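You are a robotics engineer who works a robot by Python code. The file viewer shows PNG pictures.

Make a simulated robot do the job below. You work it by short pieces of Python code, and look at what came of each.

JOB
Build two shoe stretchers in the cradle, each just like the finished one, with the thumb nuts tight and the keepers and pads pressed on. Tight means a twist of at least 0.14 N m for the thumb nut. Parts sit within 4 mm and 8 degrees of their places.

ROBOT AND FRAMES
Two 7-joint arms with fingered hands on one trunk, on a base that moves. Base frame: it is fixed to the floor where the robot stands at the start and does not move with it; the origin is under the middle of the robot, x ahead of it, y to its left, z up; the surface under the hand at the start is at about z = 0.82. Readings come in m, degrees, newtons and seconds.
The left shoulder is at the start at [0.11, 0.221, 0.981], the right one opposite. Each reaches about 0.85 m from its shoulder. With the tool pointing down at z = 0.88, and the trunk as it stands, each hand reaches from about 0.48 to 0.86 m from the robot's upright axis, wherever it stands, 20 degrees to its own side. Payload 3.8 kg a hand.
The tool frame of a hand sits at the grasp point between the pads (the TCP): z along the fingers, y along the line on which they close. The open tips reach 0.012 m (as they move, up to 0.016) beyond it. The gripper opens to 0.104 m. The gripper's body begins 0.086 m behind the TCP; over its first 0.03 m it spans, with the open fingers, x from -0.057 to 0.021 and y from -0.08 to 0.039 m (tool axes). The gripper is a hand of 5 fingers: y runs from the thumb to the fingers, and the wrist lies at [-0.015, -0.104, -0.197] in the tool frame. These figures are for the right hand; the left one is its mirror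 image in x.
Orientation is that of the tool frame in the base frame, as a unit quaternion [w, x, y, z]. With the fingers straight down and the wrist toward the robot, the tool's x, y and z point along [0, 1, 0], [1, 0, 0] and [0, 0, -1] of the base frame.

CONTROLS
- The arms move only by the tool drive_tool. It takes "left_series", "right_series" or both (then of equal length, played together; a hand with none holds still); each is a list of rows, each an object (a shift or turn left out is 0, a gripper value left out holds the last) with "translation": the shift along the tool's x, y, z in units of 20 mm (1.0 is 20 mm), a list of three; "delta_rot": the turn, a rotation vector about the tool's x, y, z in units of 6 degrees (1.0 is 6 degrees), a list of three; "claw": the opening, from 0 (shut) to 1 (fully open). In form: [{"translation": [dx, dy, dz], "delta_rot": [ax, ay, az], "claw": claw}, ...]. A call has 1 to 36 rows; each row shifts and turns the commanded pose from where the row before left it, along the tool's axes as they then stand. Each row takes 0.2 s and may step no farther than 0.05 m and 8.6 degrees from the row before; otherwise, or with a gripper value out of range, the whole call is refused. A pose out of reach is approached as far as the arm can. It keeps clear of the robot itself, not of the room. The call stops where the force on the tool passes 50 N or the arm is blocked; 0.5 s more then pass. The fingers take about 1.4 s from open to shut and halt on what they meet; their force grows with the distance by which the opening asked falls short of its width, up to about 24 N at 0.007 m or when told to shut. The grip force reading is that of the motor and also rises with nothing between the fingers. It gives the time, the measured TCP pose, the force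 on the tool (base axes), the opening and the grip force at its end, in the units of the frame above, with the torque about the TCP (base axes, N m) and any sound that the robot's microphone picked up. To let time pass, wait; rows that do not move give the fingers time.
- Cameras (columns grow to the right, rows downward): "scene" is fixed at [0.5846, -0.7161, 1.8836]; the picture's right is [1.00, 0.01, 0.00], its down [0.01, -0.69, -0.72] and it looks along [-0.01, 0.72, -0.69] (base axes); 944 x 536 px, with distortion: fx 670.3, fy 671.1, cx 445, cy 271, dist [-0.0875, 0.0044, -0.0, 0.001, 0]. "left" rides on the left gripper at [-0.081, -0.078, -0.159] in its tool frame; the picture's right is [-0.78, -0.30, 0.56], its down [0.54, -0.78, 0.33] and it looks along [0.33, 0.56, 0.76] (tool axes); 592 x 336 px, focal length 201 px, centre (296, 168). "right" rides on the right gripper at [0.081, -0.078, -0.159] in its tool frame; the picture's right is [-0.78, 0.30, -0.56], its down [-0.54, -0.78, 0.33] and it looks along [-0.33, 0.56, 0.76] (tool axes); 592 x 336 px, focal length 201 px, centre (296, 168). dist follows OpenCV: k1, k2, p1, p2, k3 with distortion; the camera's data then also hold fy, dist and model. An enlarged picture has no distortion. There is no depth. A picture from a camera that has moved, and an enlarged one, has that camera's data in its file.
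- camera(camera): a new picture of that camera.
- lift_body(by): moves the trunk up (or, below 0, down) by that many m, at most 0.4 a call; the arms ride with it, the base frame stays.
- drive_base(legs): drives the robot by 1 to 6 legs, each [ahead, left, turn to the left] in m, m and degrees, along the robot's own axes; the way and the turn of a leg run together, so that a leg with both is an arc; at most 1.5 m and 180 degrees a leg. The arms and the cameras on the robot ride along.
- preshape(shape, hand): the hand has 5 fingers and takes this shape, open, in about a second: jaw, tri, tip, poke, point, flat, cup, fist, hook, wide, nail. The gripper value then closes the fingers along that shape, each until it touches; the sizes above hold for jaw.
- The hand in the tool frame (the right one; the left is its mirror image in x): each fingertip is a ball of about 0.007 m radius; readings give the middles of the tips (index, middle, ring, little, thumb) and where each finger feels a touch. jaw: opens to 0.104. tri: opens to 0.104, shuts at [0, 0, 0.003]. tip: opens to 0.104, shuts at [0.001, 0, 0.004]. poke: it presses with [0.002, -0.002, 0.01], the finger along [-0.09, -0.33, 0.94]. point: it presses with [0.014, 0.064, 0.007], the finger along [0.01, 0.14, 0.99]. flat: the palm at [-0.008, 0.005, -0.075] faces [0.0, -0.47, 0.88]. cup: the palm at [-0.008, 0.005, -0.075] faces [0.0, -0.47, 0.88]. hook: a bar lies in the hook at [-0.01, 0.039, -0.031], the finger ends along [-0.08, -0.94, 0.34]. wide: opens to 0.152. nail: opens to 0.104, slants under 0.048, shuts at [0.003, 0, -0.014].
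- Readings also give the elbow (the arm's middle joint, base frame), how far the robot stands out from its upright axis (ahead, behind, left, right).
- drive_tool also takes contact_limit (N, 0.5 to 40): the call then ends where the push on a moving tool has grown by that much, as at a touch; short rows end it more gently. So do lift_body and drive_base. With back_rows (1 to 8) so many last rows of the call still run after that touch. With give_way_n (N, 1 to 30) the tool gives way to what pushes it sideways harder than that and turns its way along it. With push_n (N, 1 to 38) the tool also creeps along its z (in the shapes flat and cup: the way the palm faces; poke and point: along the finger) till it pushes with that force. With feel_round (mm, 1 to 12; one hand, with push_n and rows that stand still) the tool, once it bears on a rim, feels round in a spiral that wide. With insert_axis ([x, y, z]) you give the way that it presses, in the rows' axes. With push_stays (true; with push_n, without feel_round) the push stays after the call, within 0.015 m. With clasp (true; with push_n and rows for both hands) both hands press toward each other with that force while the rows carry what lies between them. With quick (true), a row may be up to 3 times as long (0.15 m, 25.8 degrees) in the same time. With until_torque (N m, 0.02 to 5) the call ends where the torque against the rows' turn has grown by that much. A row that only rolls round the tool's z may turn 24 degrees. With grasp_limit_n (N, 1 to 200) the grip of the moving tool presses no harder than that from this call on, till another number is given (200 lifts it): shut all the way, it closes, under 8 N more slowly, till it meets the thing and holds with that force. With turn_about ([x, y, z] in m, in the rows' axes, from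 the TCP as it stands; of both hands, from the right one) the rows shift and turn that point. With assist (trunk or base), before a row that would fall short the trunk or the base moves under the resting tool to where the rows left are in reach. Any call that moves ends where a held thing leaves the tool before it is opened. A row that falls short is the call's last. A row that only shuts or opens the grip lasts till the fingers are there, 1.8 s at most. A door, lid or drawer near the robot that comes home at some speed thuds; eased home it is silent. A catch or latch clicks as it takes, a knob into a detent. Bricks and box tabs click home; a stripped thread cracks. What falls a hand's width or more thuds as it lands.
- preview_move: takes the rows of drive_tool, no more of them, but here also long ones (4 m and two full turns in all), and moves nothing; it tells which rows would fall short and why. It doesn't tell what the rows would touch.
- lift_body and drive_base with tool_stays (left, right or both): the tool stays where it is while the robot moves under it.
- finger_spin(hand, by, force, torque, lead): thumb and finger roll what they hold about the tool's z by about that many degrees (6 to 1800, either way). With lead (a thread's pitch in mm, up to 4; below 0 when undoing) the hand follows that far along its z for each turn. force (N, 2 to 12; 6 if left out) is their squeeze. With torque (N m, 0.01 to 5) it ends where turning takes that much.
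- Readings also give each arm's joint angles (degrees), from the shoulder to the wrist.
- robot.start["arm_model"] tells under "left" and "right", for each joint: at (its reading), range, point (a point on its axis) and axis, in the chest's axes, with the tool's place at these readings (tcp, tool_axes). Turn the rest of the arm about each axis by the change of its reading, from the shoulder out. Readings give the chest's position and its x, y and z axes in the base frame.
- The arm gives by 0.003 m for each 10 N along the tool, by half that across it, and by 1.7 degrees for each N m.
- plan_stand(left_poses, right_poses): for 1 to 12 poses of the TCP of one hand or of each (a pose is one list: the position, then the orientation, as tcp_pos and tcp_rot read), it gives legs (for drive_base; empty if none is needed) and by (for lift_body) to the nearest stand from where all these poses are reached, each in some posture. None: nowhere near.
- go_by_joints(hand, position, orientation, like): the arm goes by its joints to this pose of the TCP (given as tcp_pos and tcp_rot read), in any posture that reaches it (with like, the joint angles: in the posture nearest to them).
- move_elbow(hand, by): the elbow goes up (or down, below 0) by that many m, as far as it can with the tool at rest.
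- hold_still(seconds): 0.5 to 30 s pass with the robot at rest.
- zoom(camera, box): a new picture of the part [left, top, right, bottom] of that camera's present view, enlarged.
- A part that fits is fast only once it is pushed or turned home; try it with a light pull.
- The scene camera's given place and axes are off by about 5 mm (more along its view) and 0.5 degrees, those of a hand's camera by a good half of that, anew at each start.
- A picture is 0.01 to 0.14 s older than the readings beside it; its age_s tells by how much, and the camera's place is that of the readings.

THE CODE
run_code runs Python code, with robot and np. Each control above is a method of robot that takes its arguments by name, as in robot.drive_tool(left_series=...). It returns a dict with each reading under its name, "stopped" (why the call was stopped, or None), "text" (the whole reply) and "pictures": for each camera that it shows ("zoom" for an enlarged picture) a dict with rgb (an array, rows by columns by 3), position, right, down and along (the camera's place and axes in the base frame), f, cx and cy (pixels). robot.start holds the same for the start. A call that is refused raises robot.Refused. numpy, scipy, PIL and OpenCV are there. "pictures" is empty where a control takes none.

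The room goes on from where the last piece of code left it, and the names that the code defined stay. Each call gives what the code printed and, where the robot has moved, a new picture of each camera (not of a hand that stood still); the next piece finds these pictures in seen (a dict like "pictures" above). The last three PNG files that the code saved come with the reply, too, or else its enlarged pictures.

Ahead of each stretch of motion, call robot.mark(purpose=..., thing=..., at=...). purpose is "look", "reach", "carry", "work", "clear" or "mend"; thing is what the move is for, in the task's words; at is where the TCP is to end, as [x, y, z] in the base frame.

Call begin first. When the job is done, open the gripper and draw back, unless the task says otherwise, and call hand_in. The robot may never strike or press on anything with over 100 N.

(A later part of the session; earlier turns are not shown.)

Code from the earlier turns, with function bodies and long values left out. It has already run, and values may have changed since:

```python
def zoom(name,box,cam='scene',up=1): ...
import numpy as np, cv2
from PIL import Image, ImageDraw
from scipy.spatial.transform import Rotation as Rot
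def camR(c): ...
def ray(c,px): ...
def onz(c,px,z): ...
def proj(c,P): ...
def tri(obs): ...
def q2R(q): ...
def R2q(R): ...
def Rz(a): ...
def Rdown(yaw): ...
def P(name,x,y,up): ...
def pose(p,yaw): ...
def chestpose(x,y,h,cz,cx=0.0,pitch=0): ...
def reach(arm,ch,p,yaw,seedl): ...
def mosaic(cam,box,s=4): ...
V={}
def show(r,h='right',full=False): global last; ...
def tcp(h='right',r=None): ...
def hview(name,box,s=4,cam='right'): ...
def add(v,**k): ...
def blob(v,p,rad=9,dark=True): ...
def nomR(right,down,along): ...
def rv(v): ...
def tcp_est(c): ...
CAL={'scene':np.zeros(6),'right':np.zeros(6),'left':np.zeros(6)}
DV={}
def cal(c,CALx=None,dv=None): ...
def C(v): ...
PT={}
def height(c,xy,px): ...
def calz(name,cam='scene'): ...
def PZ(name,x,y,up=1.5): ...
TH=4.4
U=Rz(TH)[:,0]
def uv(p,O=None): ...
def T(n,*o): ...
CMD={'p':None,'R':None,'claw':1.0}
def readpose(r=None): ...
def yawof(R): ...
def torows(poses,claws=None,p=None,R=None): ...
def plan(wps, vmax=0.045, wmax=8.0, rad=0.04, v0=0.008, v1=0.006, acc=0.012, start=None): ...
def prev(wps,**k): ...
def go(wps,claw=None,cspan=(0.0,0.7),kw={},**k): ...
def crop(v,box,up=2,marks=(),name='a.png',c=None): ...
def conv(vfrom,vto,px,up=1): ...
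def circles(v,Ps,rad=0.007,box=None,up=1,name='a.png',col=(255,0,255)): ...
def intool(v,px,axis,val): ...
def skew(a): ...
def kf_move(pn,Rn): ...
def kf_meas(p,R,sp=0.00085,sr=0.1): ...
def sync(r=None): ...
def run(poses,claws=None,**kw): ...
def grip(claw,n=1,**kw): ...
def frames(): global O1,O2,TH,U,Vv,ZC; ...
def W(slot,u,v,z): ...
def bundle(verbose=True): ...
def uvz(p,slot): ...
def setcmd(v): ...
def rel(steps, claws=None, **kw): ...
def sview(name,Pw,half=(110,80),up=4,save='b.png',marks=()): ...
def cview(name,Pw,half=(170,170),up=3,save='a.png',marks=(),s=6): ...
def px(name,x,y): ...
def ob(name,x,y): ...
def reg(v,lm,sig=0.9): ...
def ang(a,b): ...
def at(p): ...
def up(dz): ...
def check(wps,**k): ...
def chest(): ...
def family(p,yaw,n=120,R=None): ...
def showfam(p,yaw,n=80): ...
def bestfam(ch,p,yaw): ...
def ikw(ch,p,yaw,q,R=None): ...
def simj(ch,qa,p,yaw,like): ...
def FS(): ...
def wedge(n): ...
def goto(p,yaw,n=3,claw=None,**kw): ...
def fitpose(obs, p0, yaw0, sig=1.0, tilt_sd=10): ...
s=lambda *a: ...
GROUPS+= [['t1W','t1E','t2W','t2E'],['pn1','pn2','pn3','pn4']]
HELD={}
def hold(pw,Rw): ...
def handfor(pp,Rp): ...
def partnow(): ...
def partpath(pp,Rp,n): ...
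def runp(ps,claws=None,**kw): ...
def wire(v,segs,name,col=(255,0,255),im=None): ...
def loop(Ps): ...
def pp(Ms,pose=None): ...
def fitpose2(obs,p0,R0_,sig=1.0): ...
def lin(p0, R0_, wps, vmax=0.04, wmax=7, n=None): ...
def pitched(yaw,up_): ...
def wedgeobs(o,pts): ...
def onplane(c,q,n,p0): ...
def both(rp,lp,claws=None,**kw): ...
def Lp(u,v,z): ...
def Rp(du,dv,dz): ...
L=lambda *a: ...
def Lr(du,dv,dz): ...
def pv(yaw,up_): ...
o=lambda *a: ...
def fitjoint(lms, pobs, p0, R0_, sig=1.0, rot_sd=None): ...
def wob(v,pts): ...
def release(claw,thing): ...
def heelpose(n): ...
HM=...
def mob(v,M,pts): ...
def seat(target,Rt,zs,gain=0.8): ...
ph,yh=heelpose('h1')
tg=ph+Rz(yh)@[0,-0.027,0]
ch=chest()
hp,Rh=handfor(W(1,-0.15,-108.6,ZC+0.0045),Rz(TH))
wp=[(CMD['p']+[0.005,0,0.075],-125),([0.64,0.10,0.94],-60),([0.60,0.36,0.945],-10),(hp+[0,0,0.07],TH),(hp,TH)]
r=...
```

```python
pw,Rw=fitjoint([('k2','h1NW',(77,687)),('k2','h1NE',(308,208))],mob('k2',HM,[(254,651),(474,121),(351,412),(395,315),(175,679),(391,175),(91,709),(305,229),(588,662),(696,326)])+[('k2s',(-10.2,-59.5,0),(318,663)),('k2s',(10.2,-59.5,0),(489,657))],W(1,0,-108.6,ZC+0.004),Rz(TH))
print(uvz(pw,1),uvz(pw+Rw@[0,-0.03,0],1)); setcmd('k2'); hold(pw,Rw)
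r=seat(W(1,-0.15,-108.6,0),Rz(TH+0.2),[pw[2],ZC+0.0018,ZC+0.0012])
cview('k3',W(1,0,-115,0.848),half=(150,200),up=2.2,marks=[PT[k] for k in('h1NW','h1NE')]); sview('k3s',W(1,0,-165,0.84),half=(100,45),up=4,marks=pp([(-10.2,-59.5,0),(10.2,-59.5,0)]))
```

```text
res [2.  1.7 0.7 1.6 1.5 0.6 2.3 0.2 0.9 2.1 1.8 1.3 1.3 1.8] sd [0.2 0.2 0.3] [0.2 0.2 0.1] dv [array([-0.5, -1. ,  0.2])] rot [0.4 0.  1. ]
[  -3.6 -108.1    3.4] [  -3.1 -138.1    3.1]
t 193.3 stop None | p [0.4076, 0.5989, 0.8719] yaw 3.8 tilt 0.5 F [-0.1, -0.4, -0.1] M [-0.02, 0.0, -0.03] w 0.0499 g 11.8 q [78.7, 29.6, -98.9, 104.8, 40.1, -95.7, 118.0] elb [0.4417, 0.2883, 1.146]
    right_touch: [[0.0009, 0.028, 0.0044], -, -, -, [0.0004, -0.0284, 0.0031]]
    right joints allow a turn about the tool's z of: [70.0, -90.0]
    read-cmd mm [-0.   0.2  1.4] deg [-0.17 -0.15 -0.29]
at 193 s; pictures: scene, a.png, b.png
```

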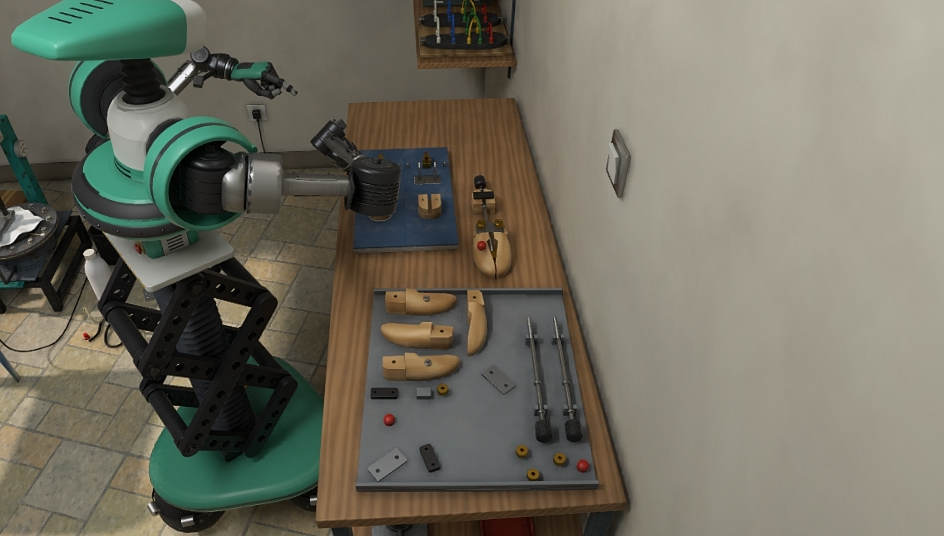

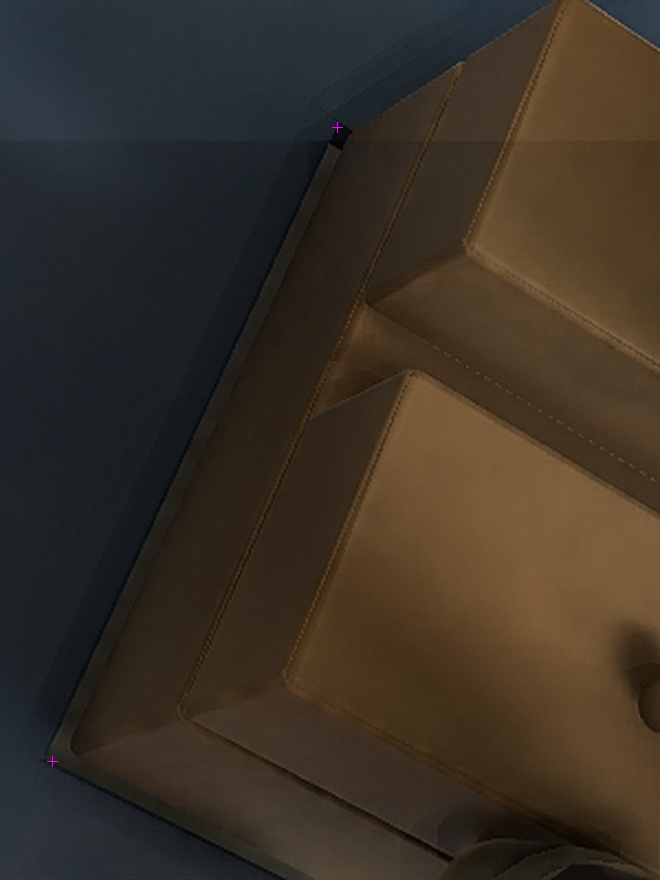

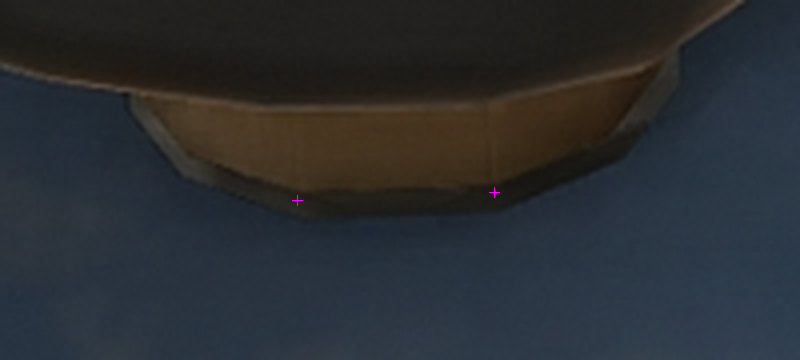

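```python
pw,Rw=fitjoint([('k3','h1NW',(45,760)),('k3','h1NE',(337,122))],mob('k3',HM,[(286,683),(568,-4),(411,371),(468,245),(181,713),(461,62),(71,752),(350,137)])+[('k3s',(-10.2,-59.5,0),(299,191)),('k3s',(10.2,-59.5,0),(494,184))],W(1,0,-108.6,ZC+0.002),Rz(TH))
print(uvz(pw,1),uvz(pw+Rw@[0,-0.03,0],1)); setcmd('k3'); hold(pw,Rw)
r=seat(W(1,-0.15,-108.6,0),Rz(TH+0.2),[pw[2]-0.0006,ZC+0.0005,ZC-0.0012,ZC-0.0027,ZC-0.0038])
cview('k4',W(1,0,-115,0.848),half=(150,200),up=1.4); sview('k4s',W(1,0,-165,0.84),half=(100,45),up=3)
```

```text
res [1.5 1.8 0.9 2.1 1.2 1.2 2.  0.9 0.4 0.2 0.7 0.5] sd [0.2 0.2 0.3] [0.2 0.2 0.2] dv [array([-0. , -0.3,  0.2])] rot [ 0.2 -0.1  0.3]
[  -0.6 -108.4    2.4] [  -0.5 -138.4    2.3]
t 194.5 stop None | p [0.4082, 0.5995, 0.8666] yaw 3.9 tilt 0.6 F [-0.4, -0.5, 0.6] M [-0.01, -0.02, 0.02] w 0.0499 g 12.4 q [78.2, 29.3, -99.1, 104.1, 39.6, -95.1, 118.1] elb [0.4417, 0.2895, 1.1474]
    right_touch: [[0.0013, 0.0283, 0.0044], -, -, -, [0.0006, -0.0279, 0.0031]]
    right joints allow a turn about the tool's z of: [70.0, -90.0]
    read-cmd mm [0.3 0.5 0.2] deg [ 0.11 -0.06  0.08]
at 195 s; pictures: scene, right, a.png, b.png
```

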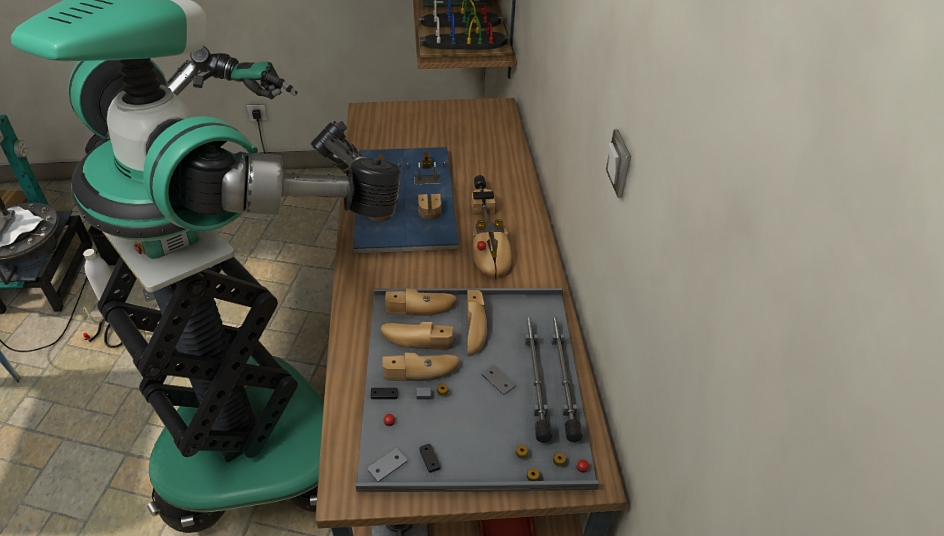

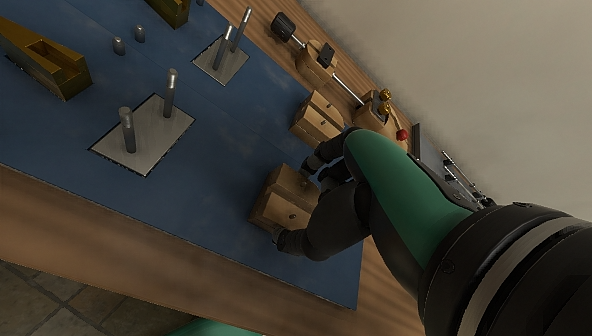

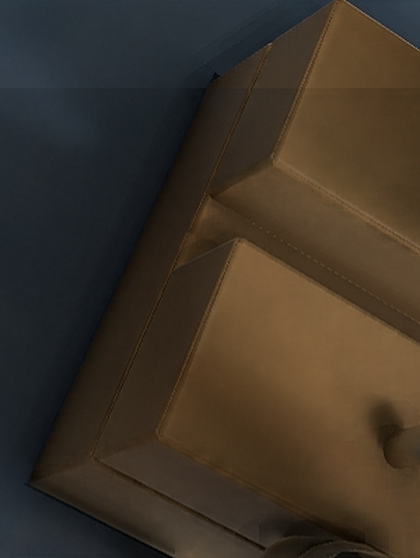

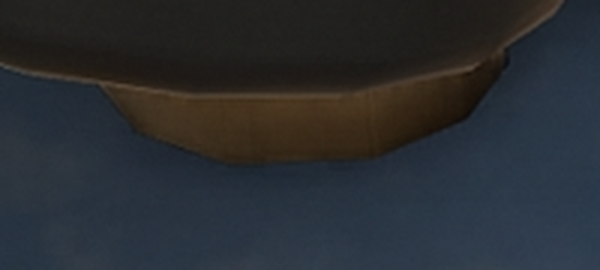

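```python
s1,r0,r1,l0,f1=[C(k) for k in('s1','r0','r1','l0','f1')]
HP={}
HP['A']=dict(ri=[(s1,(706,90)),(r1,(590,522)),(r0,(440,327))],c1=[(s1,(774,89)),(r1,(626,489)),(r0,(477,297))],c2=[(s1,(791,104)),(r1,(652,491)),(r0,(504,299))],fo=[(s1,(807,175)),(r1,(732,529)),(r0,(585,345))],di=[(s1,(713,160)),(r1,(685,568)),(r0,(537,373))],n0=[(s1,(712,208)),(r1,(723,593)),(r0,(575,404))],n1=[(s1,(735,225)),(r1,(750,594)),(r0,(605,406))],tip=[(s1,(710,480)),(r1,(892,722)),(r0,(741,548))],n0b=[(s1,(711,281)),(r1,(720,626)),(r0,(571,446))])
HP['B']=dict(ri=[(s1,(624,306)),(r1,(771,691)),(r0,(624,503))],c1=[(s1,(618,360)),(r1,(816,719)),(r0,(669,534))],c2=[(s1,(597,368)),(r1,(814,739)),(r0,(668,556))],fo=[(s1,(487,368)),(r1,(765,796)),(r0,(619,606))],di=[(s1,(499,277)),(r1,(697,746)),(r0,(549,550))],n0=[(s1,(441,277)),(r1,(660,779)),(r0,(511,582))],n1=[(s1,(420,295)),(r1,(662,802)),(r0,(513,605))])
HP['C']=dict(ri=[(s1,(205,483)),(r1,(742,1018)),(r0,(596,826))],c1=[(s1,(207,540)),(r1,(803,1037)),(r0,(655,846))],c2=[(s1,(233,554)),(r1,(823,1028)),(r0,(677,835))],fo=[(s1,(340,556)),(r1,(870,957)),(r0,(726,770))],di=[(s1,(337,459)),(r1,(798,926)),(r0,(652,737))],n0=[(s1,(397,461)),(r1,(821,888)),(r0,(677,698))],n1=[(s1,(418,480)),(r1,(846,884)),(r0,(701,694))])
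HP['D']=dict(ri=[(s1,(224,97)),(r1,(251,826)),(r0,(57,606))],c1=[(s1,(222,147)),(r1,(321,856)),(r0,(142,643))],c2=[(s1,(243,157)),(r1,(362,848)),(r0,(185,635))],fo=[(s1,(341,161)),(r1,(448,783)),(r0,(281,572))],di=[(s1,(344,81)),(r1,(345,731)),(r0,(166,511))],n0=[(s1,(400,86)),(r1,(384,696)),(r0,(216,479))],n1=[(s1,(419,103)),(r1,(425,693)),(r0,(260,480))])
HQ={}
for n,d in HP.items():
    Q={k:tri(v) for k,v in d.items()}; h=PT['h'+n]; a=Q['ri'][0]; b=Q['n0'][0]; yy=ang(a,b); HQ[n]=(h,yy); Rr=Rz(yy-90)
    print(n,h,'axis %.1f'%yy,{k:(np.r_[(Rr.T@(p-h))[:2]*1000,(p[2]-0.8281)*1000].round(1).tolist(),max(e)) for k,(p,e) in Q.items()})
for n in'CD': print(n,Rz(HQ[n][1]-90).T@(PT['pp'+n]-HQ[n][0]))
FO=(PT['fnW']+PT['fnE'])/2; Rf=Rz(ang(PT['fnW'],PT['fnE'])+180); print(np.linalg.norm(PT['fnW']-PT['fnE']))
for k,a,b in[('n0 far',(790,792),(702,305)),('n1 far',(818,798),(739,331)),('di far',(744,735),(692,236)),('di near',(722,757),(638,240)),('fo near',(625,836),(479,274)),('fo far',(807,683),(845,258))]:
    p,e=tri([(f1,a),PZ('fin_toe',*b)]); print(k,(Rf.T@(p-FO)*1000).round(1),e)
```

```text
A [0.6381 0.2797 0.8658] axis -88.8 {'ri': ([14.9, -21.0, 37.4], 0.6), 'c1': ([-10.0, -22.1, 36.7], 0.3), 'c2': ([-15.9, -13.9, 37.7], 0.5), 'fo': ([-19.6, 22.0, 37.0], 0.5), 'di': ([14.5, 22.3, 45.5], 0.8), 'n0': ([14.9, 40.1, 39.9], 0.2), 'n1': ([7.5, 49.0, 40.2], 0.8), 'tip': ([17.7, 131.5, 0.9], 0.4), 'n0b': ([14.3, 37.0, -2.2], 0.5)}
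B [0.5695 0.1828 0.8658] axis 173.4 {'ri': ([14.3, -21.8, 37.5], 0.2), 'c1': ([-9.3, -22.9, 36.5], 0.3), 'c2': ([-15.4, -14.7, 36.0], 1.9), 'fo': ([-19.8, 21.5, 37.2], 0.5), 'di': ([14.4, 21.7, 46.3], 0.1), 'n0': ([14.3, 42.0, 43.4], 0.3), 'n1': ([7.4, 48.9, 40.4], 0.6)}
C [0.4769 0.1017 0.8658] axis 5.7 {'ri': ([-14.4, -21.5, 38.1], 0.4), 'c1': ([10.5, -21.4, 39.1], 0.9), 'c2': ([15.8, -13.9, 37.3], 1.6), 'fo': ([19.2, 21.6, 37.1], 0.2), 'di': ([-14.3, 21.9, 45.5], 0.8), 'n0': ([-14.4, 42.5, 42.9], 0.3), 'n1': ([-6.4, 48.9, 42.0], 0.5)}
D [0.469  0.2806 0.8658] axis 3.7 {'ri': ([-15.0, -21.0, 38.2], 0.1), 'c1': ([7.3, -21.8, 34.8], 0.5), 'c2': ([16.0, -14.3, 38.1], 0.4), 'fo': ([22.3, 20.5, 40.3], 0.9), 'di': ([-13.8, 22.8, 45.2], 0.2), 'n0': ([-15.0, 42.9, 40.3], 0.4), 'n1': ([-5.3, 49.9, 41.1], 0.2)}
C [0.0068 0.0661 0.0067]
D [0.0087 0.0659 0.0068]
0.041815029648222694
n0 far [ -6.2  42.6 -14.8] [0.0, 0.0]
n1 far [-13.6  49.8 -16.4] [0.1, 0.1]
di far [ -6.1  21.1 -13.6] [0.5, 0.5]
di near [  5.6  22.1 -12.8] [0.1, 0.1]
fo near [ 40.4  22.1 -20.8] [0.2, 0.2]
fo far [-41.   21.5 -20.8] [0.1, 0.1]
at 195 s; pictures: none, as the robot has not moved
```

```python
HQ['A']=(HQ['A'][0],-89.5)
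def halfgrasp(n,h=32.0):
    hp,ax=HQ[n]; sgn=1 if n in'AB' else -1; Rr=Rz(ax-90); o_=np.array([hp[0],hp[1],0.8281])
    return o_,Rr,o_+Rr@np.array([-0.002*sgn,0.0145,h/1000+0.0035]),ax-90
for n in'ABCD': print(n,halfgrasp(n)[2:])
o_,Rr,tg,yh=halfgrasp('D')
F=family(tg,yh,150); F=F[(F[:,5]<0)&(F[:,2]<0)&(F[:,0]>0)]; print(F[np.argsort(F[:,9])][::2].round(2))
for lean in(10,20):
    F=family(tg,yh,100,R=Rdown(yh)@rv([0,np.radians(-lean),0])); F=F[(F[:,5]<0)&(F[:,2]<0)&(F[:,0]>0)]; print(lean,(Rdown(yh)@rv([0,np.radians(-lean),0]))[:,2],F[np.argsort(F[:,9])][::3].round(2))
for dy in(0.06,0.1):
    ch=chest(); ch=(ch[0]+[-0.005,dy,0],ch[1])
    for k,v in dict(A=(0.64,0.268,0.865,180),B=(0.556,0.183,0.865,83),C=(0.492,0.10,0.865,-84),D=(0.484,0.28,0.865,-86),Dup=(0.484,0.28,0.93,-86),s2=(0.545,0.755,0.87,4)).items():
        b=bestfam(ch,v[:3],v[3]); print(dy,k,None if b is None else (round(b[0]),np.degrees(b[1]).round()))
```

```text
A (array([0.6402, 0.2653, 0.8636]), -179.5)
B (array([0.5549, 0.1825, 0.8636]), 83.42494644288317)
C (array([0.4916, 0.1011, 0.8636]), -84.32766118257307)
D (array([0.4836, 0.2796, 0.8636]), -86.30081247811937)
[[  44.19   70.75  -63.16  116.45   62.18 -115.    172.      0.41    0.07    1.14    0.  ]
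 [  44.2    70.75  -63.17  116.45   62.19 -115.    172.      0.41    0.07    1.14    0.  ]
 [  44.21   70.75  -63.18  116.45   62.19 -115.    172.      0.41    0.07    1.14    0.  ]
 [  44.27   70.74  -63.23  116.43   62.21 -115.    172.      0.41    0.07    1.14    0.  ]
 [  44.26   70.75  -63.23  116.44   62.21 -115.    172.      0.41    0.07    1.14    0.  ]]
10 [-0.1733 -0.0112 -0.9848] [[  51.13   69.93  -68.49  109.77   70.7  -115.    164.43    0.42    0.08    1.14    0.  ]
 [ 117.24   59.76 -147.    109.76   92.78  -89.9   168.15    0.45    0.13    1.26    0.  ]]
20 [-0.3413 -0.0221 -0.9397] [[  63.63   68.49  -81.74  101.97   80.31 -113.87  156.93    0.43    0.09    1.16    1.13]
 [  82.41   68.14 -104.12  101.98   86.35 -107.68  157.7     0.44    0.1     1.19    7.32]]
0.06 A (12, array([  82.,   60., -106.,   41.,  119., -103., -160.]))
0.06 B (27, array([ 100.,  117., -120.,   95.,  125.,  -54.,  -82.]))
0.06 C (20, array([  94.,  118., -120.,  124.,   47.,  -93.,  141.]))
0.06 D (4, array([  38.,   83.,  -60.,  121.,   63., -107.,  168.]))
0.06 Dup (4, array([ 128.,   87., -142.,  127.,   72., -111.,  168.]))
0.06 s2 (37, array([  87.,   14., -108.,   61.,   55.,  -71.,   99.]))
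0.1 A (8, array([  81.,   64., -107.,   41.,  119., -103., -164.]))
0.1 B (27, array([ 103.,  119., -120.,   90.,  126.,  -59.,  -87.]))
0.1 C (23, array([  95.,  124., -120.,  121.,   45.,  -90.,  134.]))
0.1 D (7, array([ 102.,   91., -128.,  124.,   62., -101.,  165.]))
0.1 Dup (8, array([  53.,   97.,  -69.,  129.,   70., -107.,  163.]))
0.1 s2 (37, array([  89.,   23., -110.,   74.,   52.,  -72.,  103.]))
at 195 s; pictures: none, as the robot has not moved
```

```python
free=release(0.66,'heel block')
def tvec(R,yaw): return Rot.from_matrix(R@Rdown(yaw).T).as_rotvec(degrees=True)
def halfgrasp(n,h=31.0,lean=15):
    hp,ax=HQ[n]; sgn=1 if n in'AB' else -1; Rr=Rz(ax-90); o_=np.array([hp[0],hp[1],0.8281]); yh=ax-90
    if yh<-170: yh+=360
    Rh=Rdown(yh)@rv([0,np.radians(-lean),0])
    return o_,Rr,o_+Rr@np.array([-0.002*sgn,0.012,h/1000])-Rh@np.array([0,-0.0008,0.0035]),yh,Rh
o_,Rr,tg,yh,Rh=halfgrasp('A')
if free:
    r=go([up(0.085)])
    robot.mark(purpose='reach',thing='toe half',at=at(tg))
    r=robot.drive_base(legs=[[0.061,0.080,0]]); show(r); print(r['robot x, y, heading'],r['chest position']); sync()
    wp=[([0.62,0.50,0.95],75,tvec(Rdown(75)@rv([0,np.radians(-8),0]),75)),(tg+[0,0,0.08],yh,tvec(Rh,yh)),(tg+[0,0,0.016],yh,tvec(Rh,yh))]; print(tg,yh,check(wp,rad=0.04))
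```

```text
t 196.0 stop None | p [0.4082, 0.5999, 0.8662] yaw 3.9 tilt 0.6 F [0.3, 0.3, -0.3] M [0.0, 0.0, 0.01] w 0.0677 g 0.0 q [78.1, 29.4, -99.2, 104.2, 39.5, -95.1, 118.2] elb [0.4369, 0.2882, 1.1486]
    left_mean force: [-0.05, -0.09, -0.07]
    right_mean force: [-0.23, -0.24, -0.08]
    right joints allow a turn about the tool's z of: [70.0, -90.0]
t 197.6 stop None | p [0.4076, 0.6008, 0.9532] yaw 3.9 tilt 0.1 F [-0.6, -0.2, 0.4] M [-0.01, 0.02, 0.01] w 0.0681 g 0.2 q [84.8, 31.9, -92.5, 110.6, 46.9, -102.6, 114.9] elb [0.451, 0.2831, 1.1786]
    right joints allow a turn about the tool's z of: [70.0, -260.0]
    read-cmd mm [-0.3  1.7  1.7] deg [ 0.08 -0.08  0.05]
t 199.4 stop None | p [0.3989, 0.6981, 0.9514] yaw 3.8 tilt 0.2 F [0.0, 0.2, -0.9] M [-0.05, 0.02, 0.0] w 0.0681 g 0.0 q [84.7, 31.9, -92.6, 110.7, 46.8, -102.6, 114.9] elb [0.4427, 0.3835, 1.1792]
[-0.0079, 0.4468, 41.9] [-0.0169, 0.4424, 1.2243]
[0.6394 0.2668 0.8625] 180.5 True
at 199 s; pictures: scene, right, left
```

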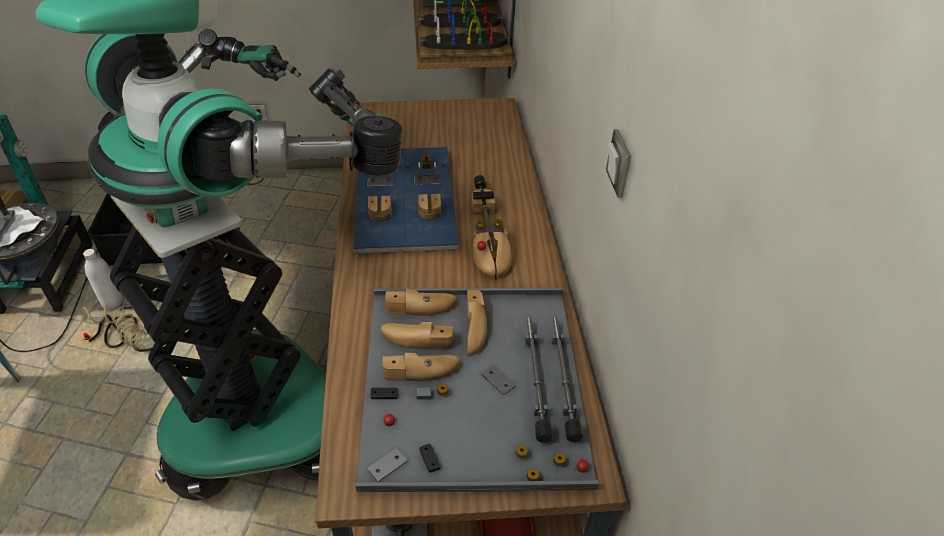

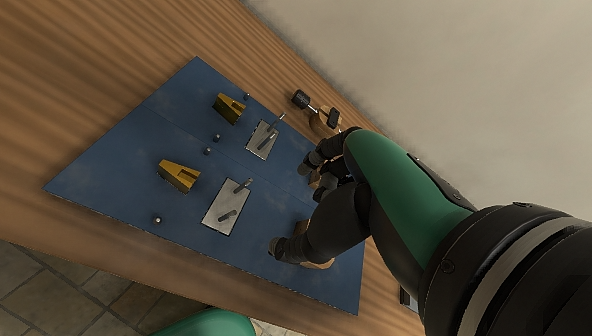

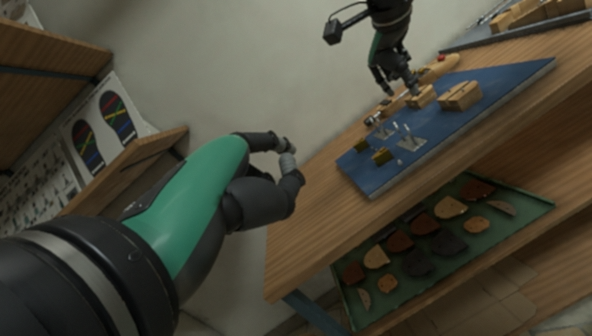

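```python
hview('m0',[145,85,300,245],6); V['m0']['box']=(0,0); V['m0']['up']=1
crop('m0',(0,0,*V['m0']['rgb'].shape[1::-1]),1,marks=proj(C('m0'),[PT[k] for k in('t1W','t1E','t2W','t2E')]),name='c.png')
setcmd('m0')
r=go(wp,rad=0.04,claw=0.52)
if not r['stopped']:
    cview('m1',o_+Rr@[0,0.03,0.035],half=(290,300),up=1.4,marks=[o_+Rr@(np.array(m)/1000) for m in[(0,0,37.6),(15,22,45.7),(15,42.5,43),(7.4,49.3,41),(-19.6,21.7,37.6)]])
```

```text
t 206.1 stop None | p [0.6414, 0.2679, 0.879] yaw -179.4 tilt 15.0 F [1.0, -0.7, 0.0] M [-0.04, -0.01, 0.0] w 0.0532 g 0.1 q [52.1, 62.5, -43.1, 36.8, 92.1, -115.0, -172.7] elb [0.4211, 0.2052, 1.1353]
    right joints allow a turn about the tool's z of: [80.0, 0.0]
    read-cmd mm [2.  1.1 0.5] deg [ 0.03 -0.16  0.13]
at 206 s; pictures: scene, right, c.png, a.png
```

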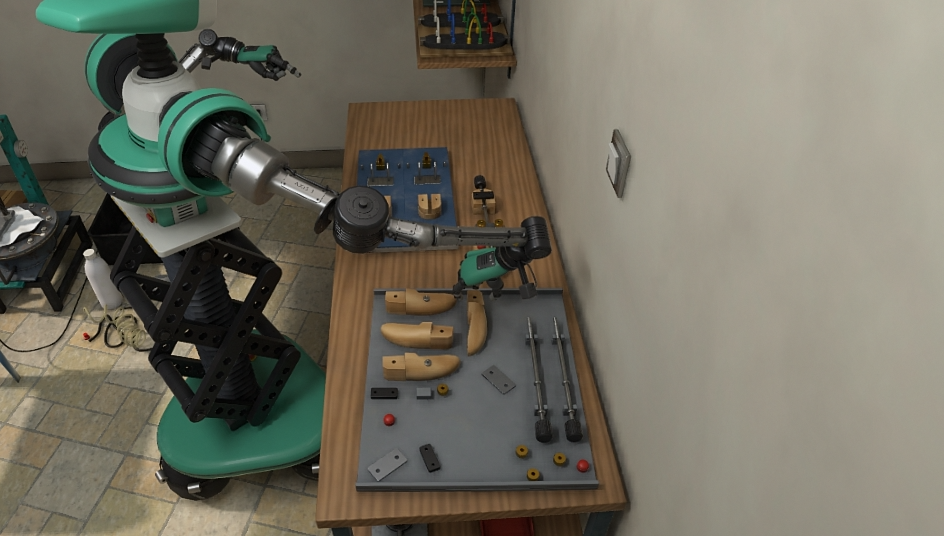

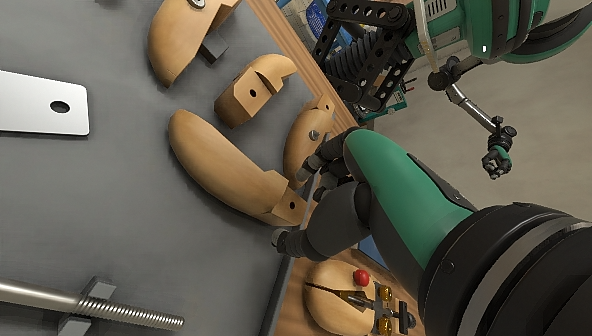

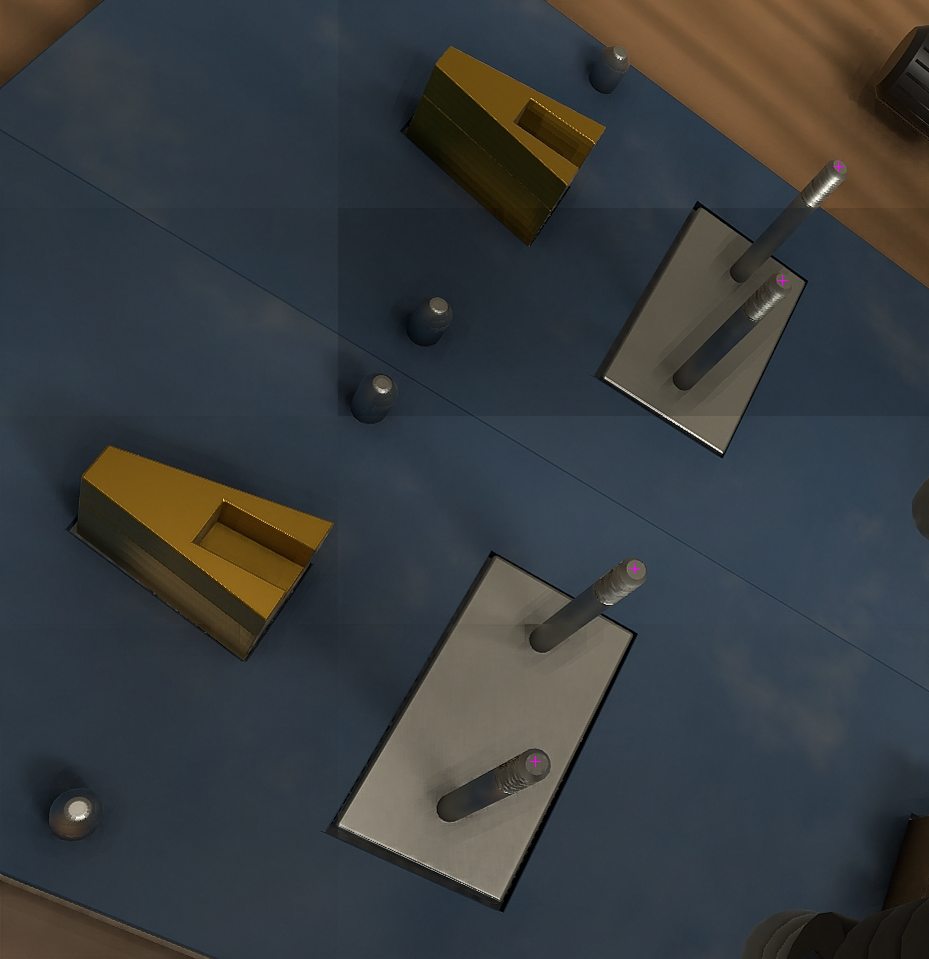

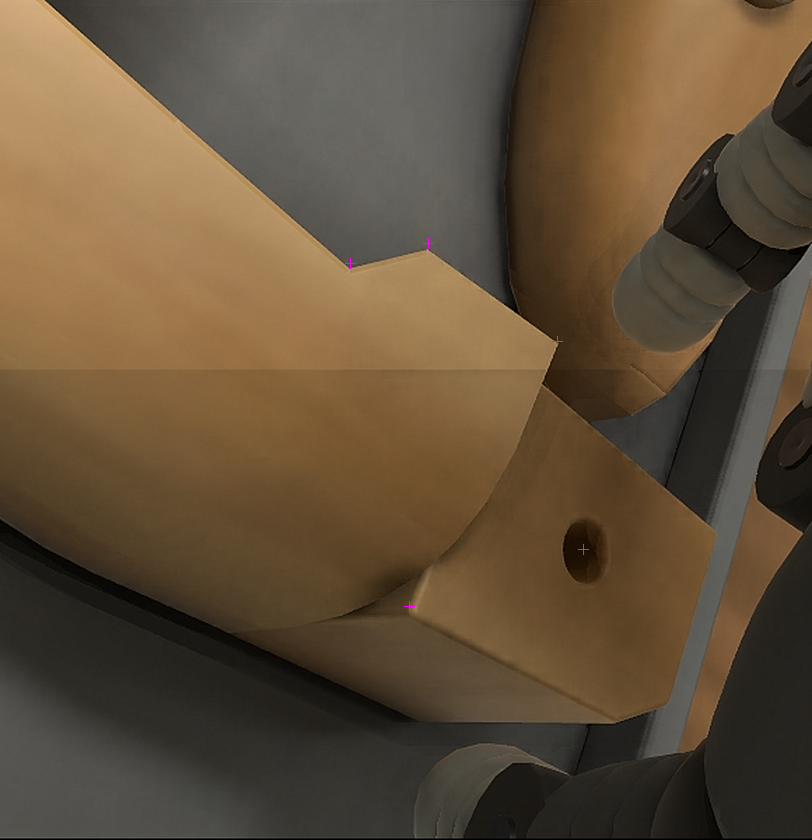

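```python
add('m0',t1W=(537,763),t1E=(636,569),t2W=(783,281),t2E=(839,167),pn1=(78,810),pn2=(382,384),pn3=(438,306),pn4=(619,54),r1NE=(492,550),r1SE=(638,634),r1SW=(504,912),r2NE=(697,202),r2SE=(808,281),r2SW=(723,458),r2NW=(595,376),g1tW=(84,475),g1tE=(110,446),g1rW=(266,618),g1rE=(334,523),g2tW=(436,64),g2tE=(450,46),g2rW=(567,185),g2rE=(606,128))
add('s2',**{k:conv('j1s','s2',px('j1s',*q)) for k,q in dict(g1tW=(240,63),g1tE=(261,62),g1rW=(213,135),g1rE=(287,132),g2tW=(646,50),g2tE=(667,49),g2rW=(627,122),g2rE=(701,119)).items()})
GROUPS.append(['g1tW','g1tE','g1rW','g1rE','g2tW','g2tE','g2rW','g2rE'])
add('m1',hA=px('m1',586,551),Ari=px('m1',715,534),Adi=px('m1',557,343),An0=px('m1',428,250),An1=px('m1',350,270),Afo=px('m1',413,613))
for k in('di','n0','n1','fo'):
    for v,(c_,q) in zip(('s1','r1','r0'),HP['A'][k]):
        if not(k=='n0' and v=='s1'): add(v,**{'A'+k:q})
bundle(False); frames(); print(CAL['right'][:3]*1000,np.degrees(CAL['right'][3:]),DV['m1'][:3]*1000)
for k in('t1W','t1E','g1tW','g1tE','g1rW','g1rE'): print(k,uvz(PT[k],1),end=' ')
for k in('t2W','t2E','g2tW','g2tE','g2rW','g2rE'): print(k,uvz(PT[k],2),end=' ')
ax=ang(PT['Ari'],PT['An0']); print('\n',ax); HQ['A']=(PT['hA'],ax); o_,Rr,tg,yh,Rh=halfgrasp('A')
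for k in('hA','Ari','Adi','An0','An1','Afo'): print(k,(Rr.T@(PT[k]-o_)*1000).round(1),end=' ')
hview('m1t',[160,100,230,160],6); Image.fromarray(V['m1t']['rgb']).save('a.png')
setcmd('m1'); p0=CMD['p'].copy(); ps=[(np.r_[(p0+(tg-p0)*min(1,a*1.8))[:2],p0[2]+(tg[2]-p0[2])*a],CMD['R']) for a in(0.15,0.45,0.8,1)]
t=robot.preview_move(right_series=torows(ps))['text']; print(t.split('\n')[0])
if t.startswith('every'):
    r=runp(ps,[0.5,0.47,0.47,0.47]); hold(o_,Rr); r=grip(0.15,n=2,grasp_limit_n=20)
```

```text
TH [4.28 4.27 4.12 4.35] [0.3983 0.7339 0.8399] [0.5232 0.7432 0.8399]
[-0.0551 -2.479   0.1898] [-0.2495  0.029   0.2551] [-0.1898 -0.0086 -0.3842]
t1W [-20.5   0.2  57.2] t1E [21.6 -0.1 57.1] g1tW [-2.9 89.4 28.2] g1tE [ 3.9 89.2 28.3] g1rW [-10.8  51.1  28.2] g1rE [11.5 50.7 28.3] t2W [-20.8  -0.7  57.1] t2E [21.2 -0.5 57.1] g2tW [-3.6 89.3 28.2] g2tE [ 3.2 89.5 28.3] g2rW [-11.   50.6  28.2] g2rE [11.4 50.7 28.3] 
 -90.04697219506926
hA [ 0.   0.  37.7] Ari [ 15.  -20.9  37.6] Adi [14.1 22.9 46.3] An0 [15.  41.4 41.4] An1 [ 6.4 49.2 40.7] Afo [-20.2  21.4  37.8] right hand would fall short: row 4 (row 4: joint 6, 7 at its end (1 is at the shoulder); short by 0.004 m and 0.0 degrees; another posture of the arm reaches the last pose; with assist the robot looks for a place from which the rows are in reach)
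at 206 s; pictures: scene, a.png
```

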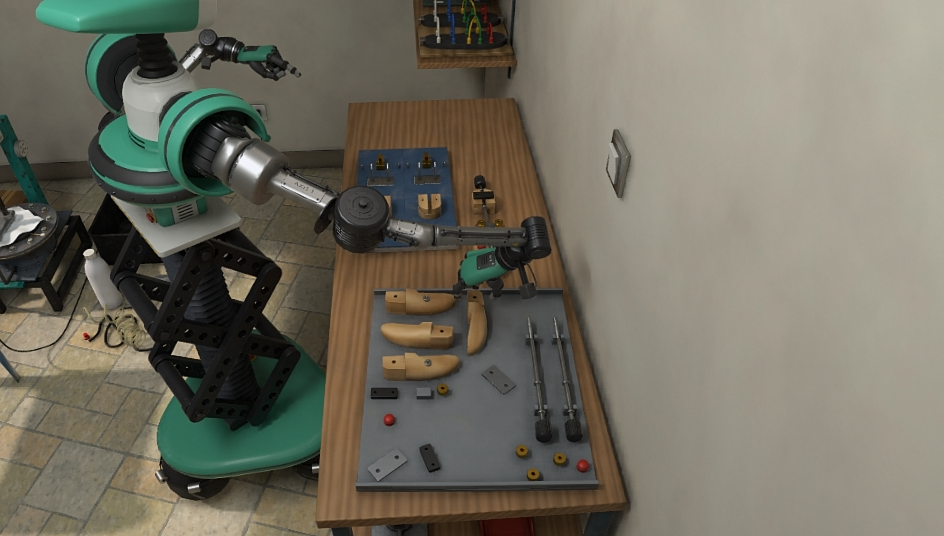

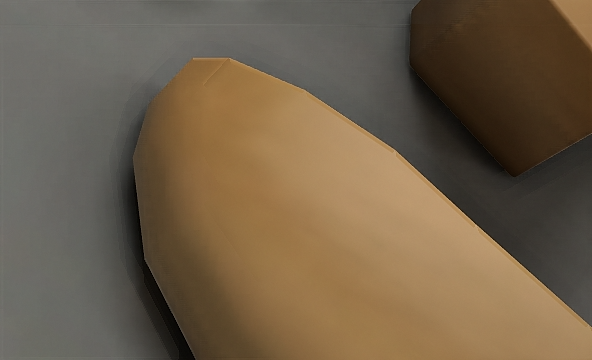

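```python
DV['m1t']=DV['m1'].copy(); s1,r0,r1=[C(k) for k in('s1','r0','r1')]
p,e=tri([(C('m1t'),(193,58)),(s1,(710,480)),(r1,(892,722)),(r0,(741,548))]); print('tip',(Rr.T@(p-o_)*1000).round(1),e)
p,e=tri([(C('m1t'),(397,153)),(s1,(708,372))]); print('taper end',(Rr.T@(p-o_)*1000).round(1),e)
o_,Rr,tg,yh,Rh=halfgrasp('A',lean=11)
def descend(tg,Rh,al=(0.15,0.45,0.8,1)):
    p0,R0_=CMD['p'].copy(),CMD['R'].copy(); w=cv2.Rodrigues(Rh@R0_.T)[0].ravel()
    return [(np.r_[(p0+(tg-p0)*min(1,a*1.8))[:2],p0[2]+(tg[2]-p0[2])*a],rv(w*min(1,a*1.8))@R0_) for a in al]
ps=descend(tg,Rh); t=robot.preview_move(right_series=torows(ps))['text']; print(t.split('\n')[0])
if t.startswith('every'):
    r=runp(ps,[0.5,0.47,0.47,0.47]); hold(o_,Rr); r=grip(0.15,n=2,grasp_limit_n=20)
    cview('m2',o_+Rr@[0,0.03,0.035],half=(290,300),up=1.2,marks=[PT[k] for k in('hA','Adi','An0','An1','Afo')])
```

```text
tip [ 16.8 132.9   5.5] [2.4, 2.7, 0.6, 0.7]
taper end [ 15.8 106.4  27.7] [0.3, 0.3]
every row is in reach
t 207.3 stop None | p [0.6375, 0.2665, 0.8618] yaw 179.9 tilt 11.3 F [0.2, -0.2, -0.5] M [-0.01, 0.02, 0.0] w 0.0485 g 0.1 q [51.7, 61.0, -44.4, 36.0, 89.9, -113.7, -170.9] elb [0.4236, 0.2098, 1.1305]
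    right joints allow a turn about the tool's z of: [80.0, 0.0]
    read-cmd mm [-1.8 -0.7 -0.7] deg [ 0.28  0.26 -0.09]
t 209.2 stop None | p [0.6376, 0.2666, 0.8617] yaw 179.9 tilt 11.3 F [-0.5, -0.1, 0.0] M [0.01, 0.05, -0.01] w 0.0275 g 19.9 q [51.7, 61.0, -44.4, 36.0, 89.9, -113.7, -170.9] elb [0.4236, 0.2098, 1.1305]
    left_mean force: [-0.32, 0.18, 0.12]
    right_mean force: [-0.04, -0.05, -0.05]
    right_touch: [[0.0013, 0.0164, 0.0034], -, -, -, [0.0013, -0.0186, 0.0037]]
    right joints allow a turn about the tool's z of: [80.0, 0.0]
    tips [0.0014, 0.0207, 0.0036] [0.0002, -0.0221, 0.0031]
at 209 s; pictures: scene, right, a.png
```

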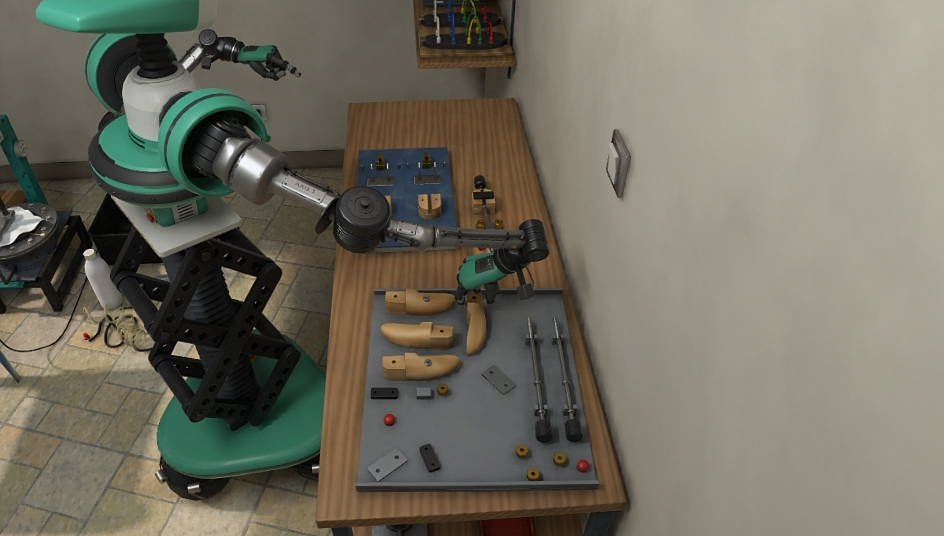

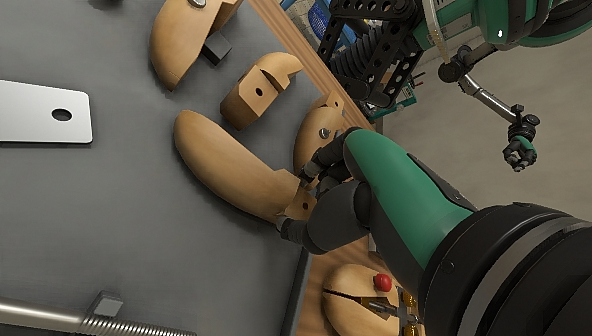

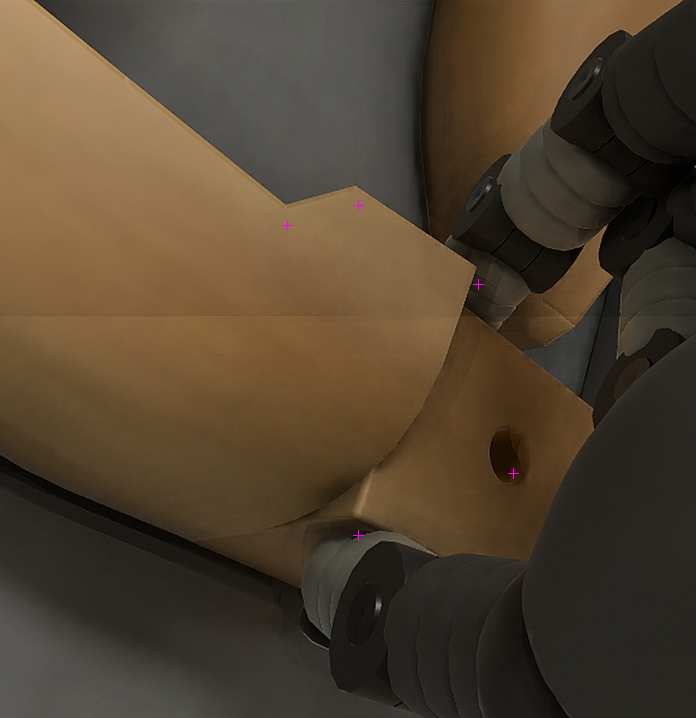

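```python
Rr=Rz(-89.0-90); MA={k:Rr.T@(PT[n]-o_)*1000 for k,n in dict(h='hA',ri='Ari',di='Adi',n0='An0',n1='An1',fo='Afo').items()}; MA['te']=Rz(-1.05)@np.array([15.8,106.4,27.7]); MA['tip']=Rz(-1.05)@np.array([16.8,132.9,5.5]); print(MA)
hold(o_+Rr@[0.0022,0,0],Rr)
def carrywp(hp,Rh,via,zt,y1=None):
    y0=CMD['yaw']; y1=yawof(Rh) if y1 is None else y1; T0=Rdown(y0).T@CMD['R']; T1=Rdown(y1).T@Rh
    return [(np.r_[CMD['p'][:2],zt],y0,tvec(CMD['R'],y0))]+[(np.r_[q[:2],zt],q[2],tvec(Rdown(q[2])@T1,q[2])) for q in via]+[(np.r_[hp[:2],zt],y1,tvec(Rh,y1)),(hp,y1,tvec(Rh,y1))]
hp,Rh=handfor(PT['t2W']+[0,0,0.009],Rz(TH+0.5))
wp=carrywp(hp,Rh,[(0.61,0.5,85)],0.965)
if check(wp,rad=0.035):
    robot.mark(purpose='carry',thing='toe half',at=at(hp+[0,0,-0.064]))
    r=go(wp,rad=0.035)
    if not r['stopped']:
        cview('m3',pp([[0,50,20]])[0],half=(470,400),up=1.2,marks=pp(list(MA.values()))); sview('m3s',pp([[0,20,0]])[0],half=(150,170),up=2.6,marks=pp([MA['ri'],MA['h']]))
```

```text
{'h': array([ 0.    ,  0.    , 37.7168]), 'ri': array([ 14.5894, -21.1517,  37.6256]), 'di': array([14.5335, 22.6529, 46.274 ]), 'n0': array([15.7277, 41.135 , 41.4345]), 'n1': array([ 7.3096, 49.0704, 40.7273]), 'fo': array([-19.7672,  21.7656,  37.8177]), 'te': array([ 17.7471, 106.0926,  27.7   ]), 'tip': array([ 19.2326, 132.5698,   5.5   ])}
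t 215.4 stop None | p [0.4997, 0.7535, 0.9385] yaw 3.3 tilt 11.3 F [-0.3, 0.1, -0.9] M [-0.05, -0.01, 0.0] w 0.0268 g 19.7 q [78.4, 18.3, -81.9, 75.2, 38.2, -101.1, 87.3] elb [0.4084, 0.4411, 1.1485]
    right_touch: [[0.0011, 0.0175, 0.0039], -, -, -, [0.0012, -0.0167, 0.0031]]
    right joints allow a turn about the tool's z of: [50.0, -140.0]
    read-cmd mm [ 1.  -0.  -1.8] deg [-0.2   0.15 -0.35]
at 215 s; pictures: scene, right, a.png, b.png
```

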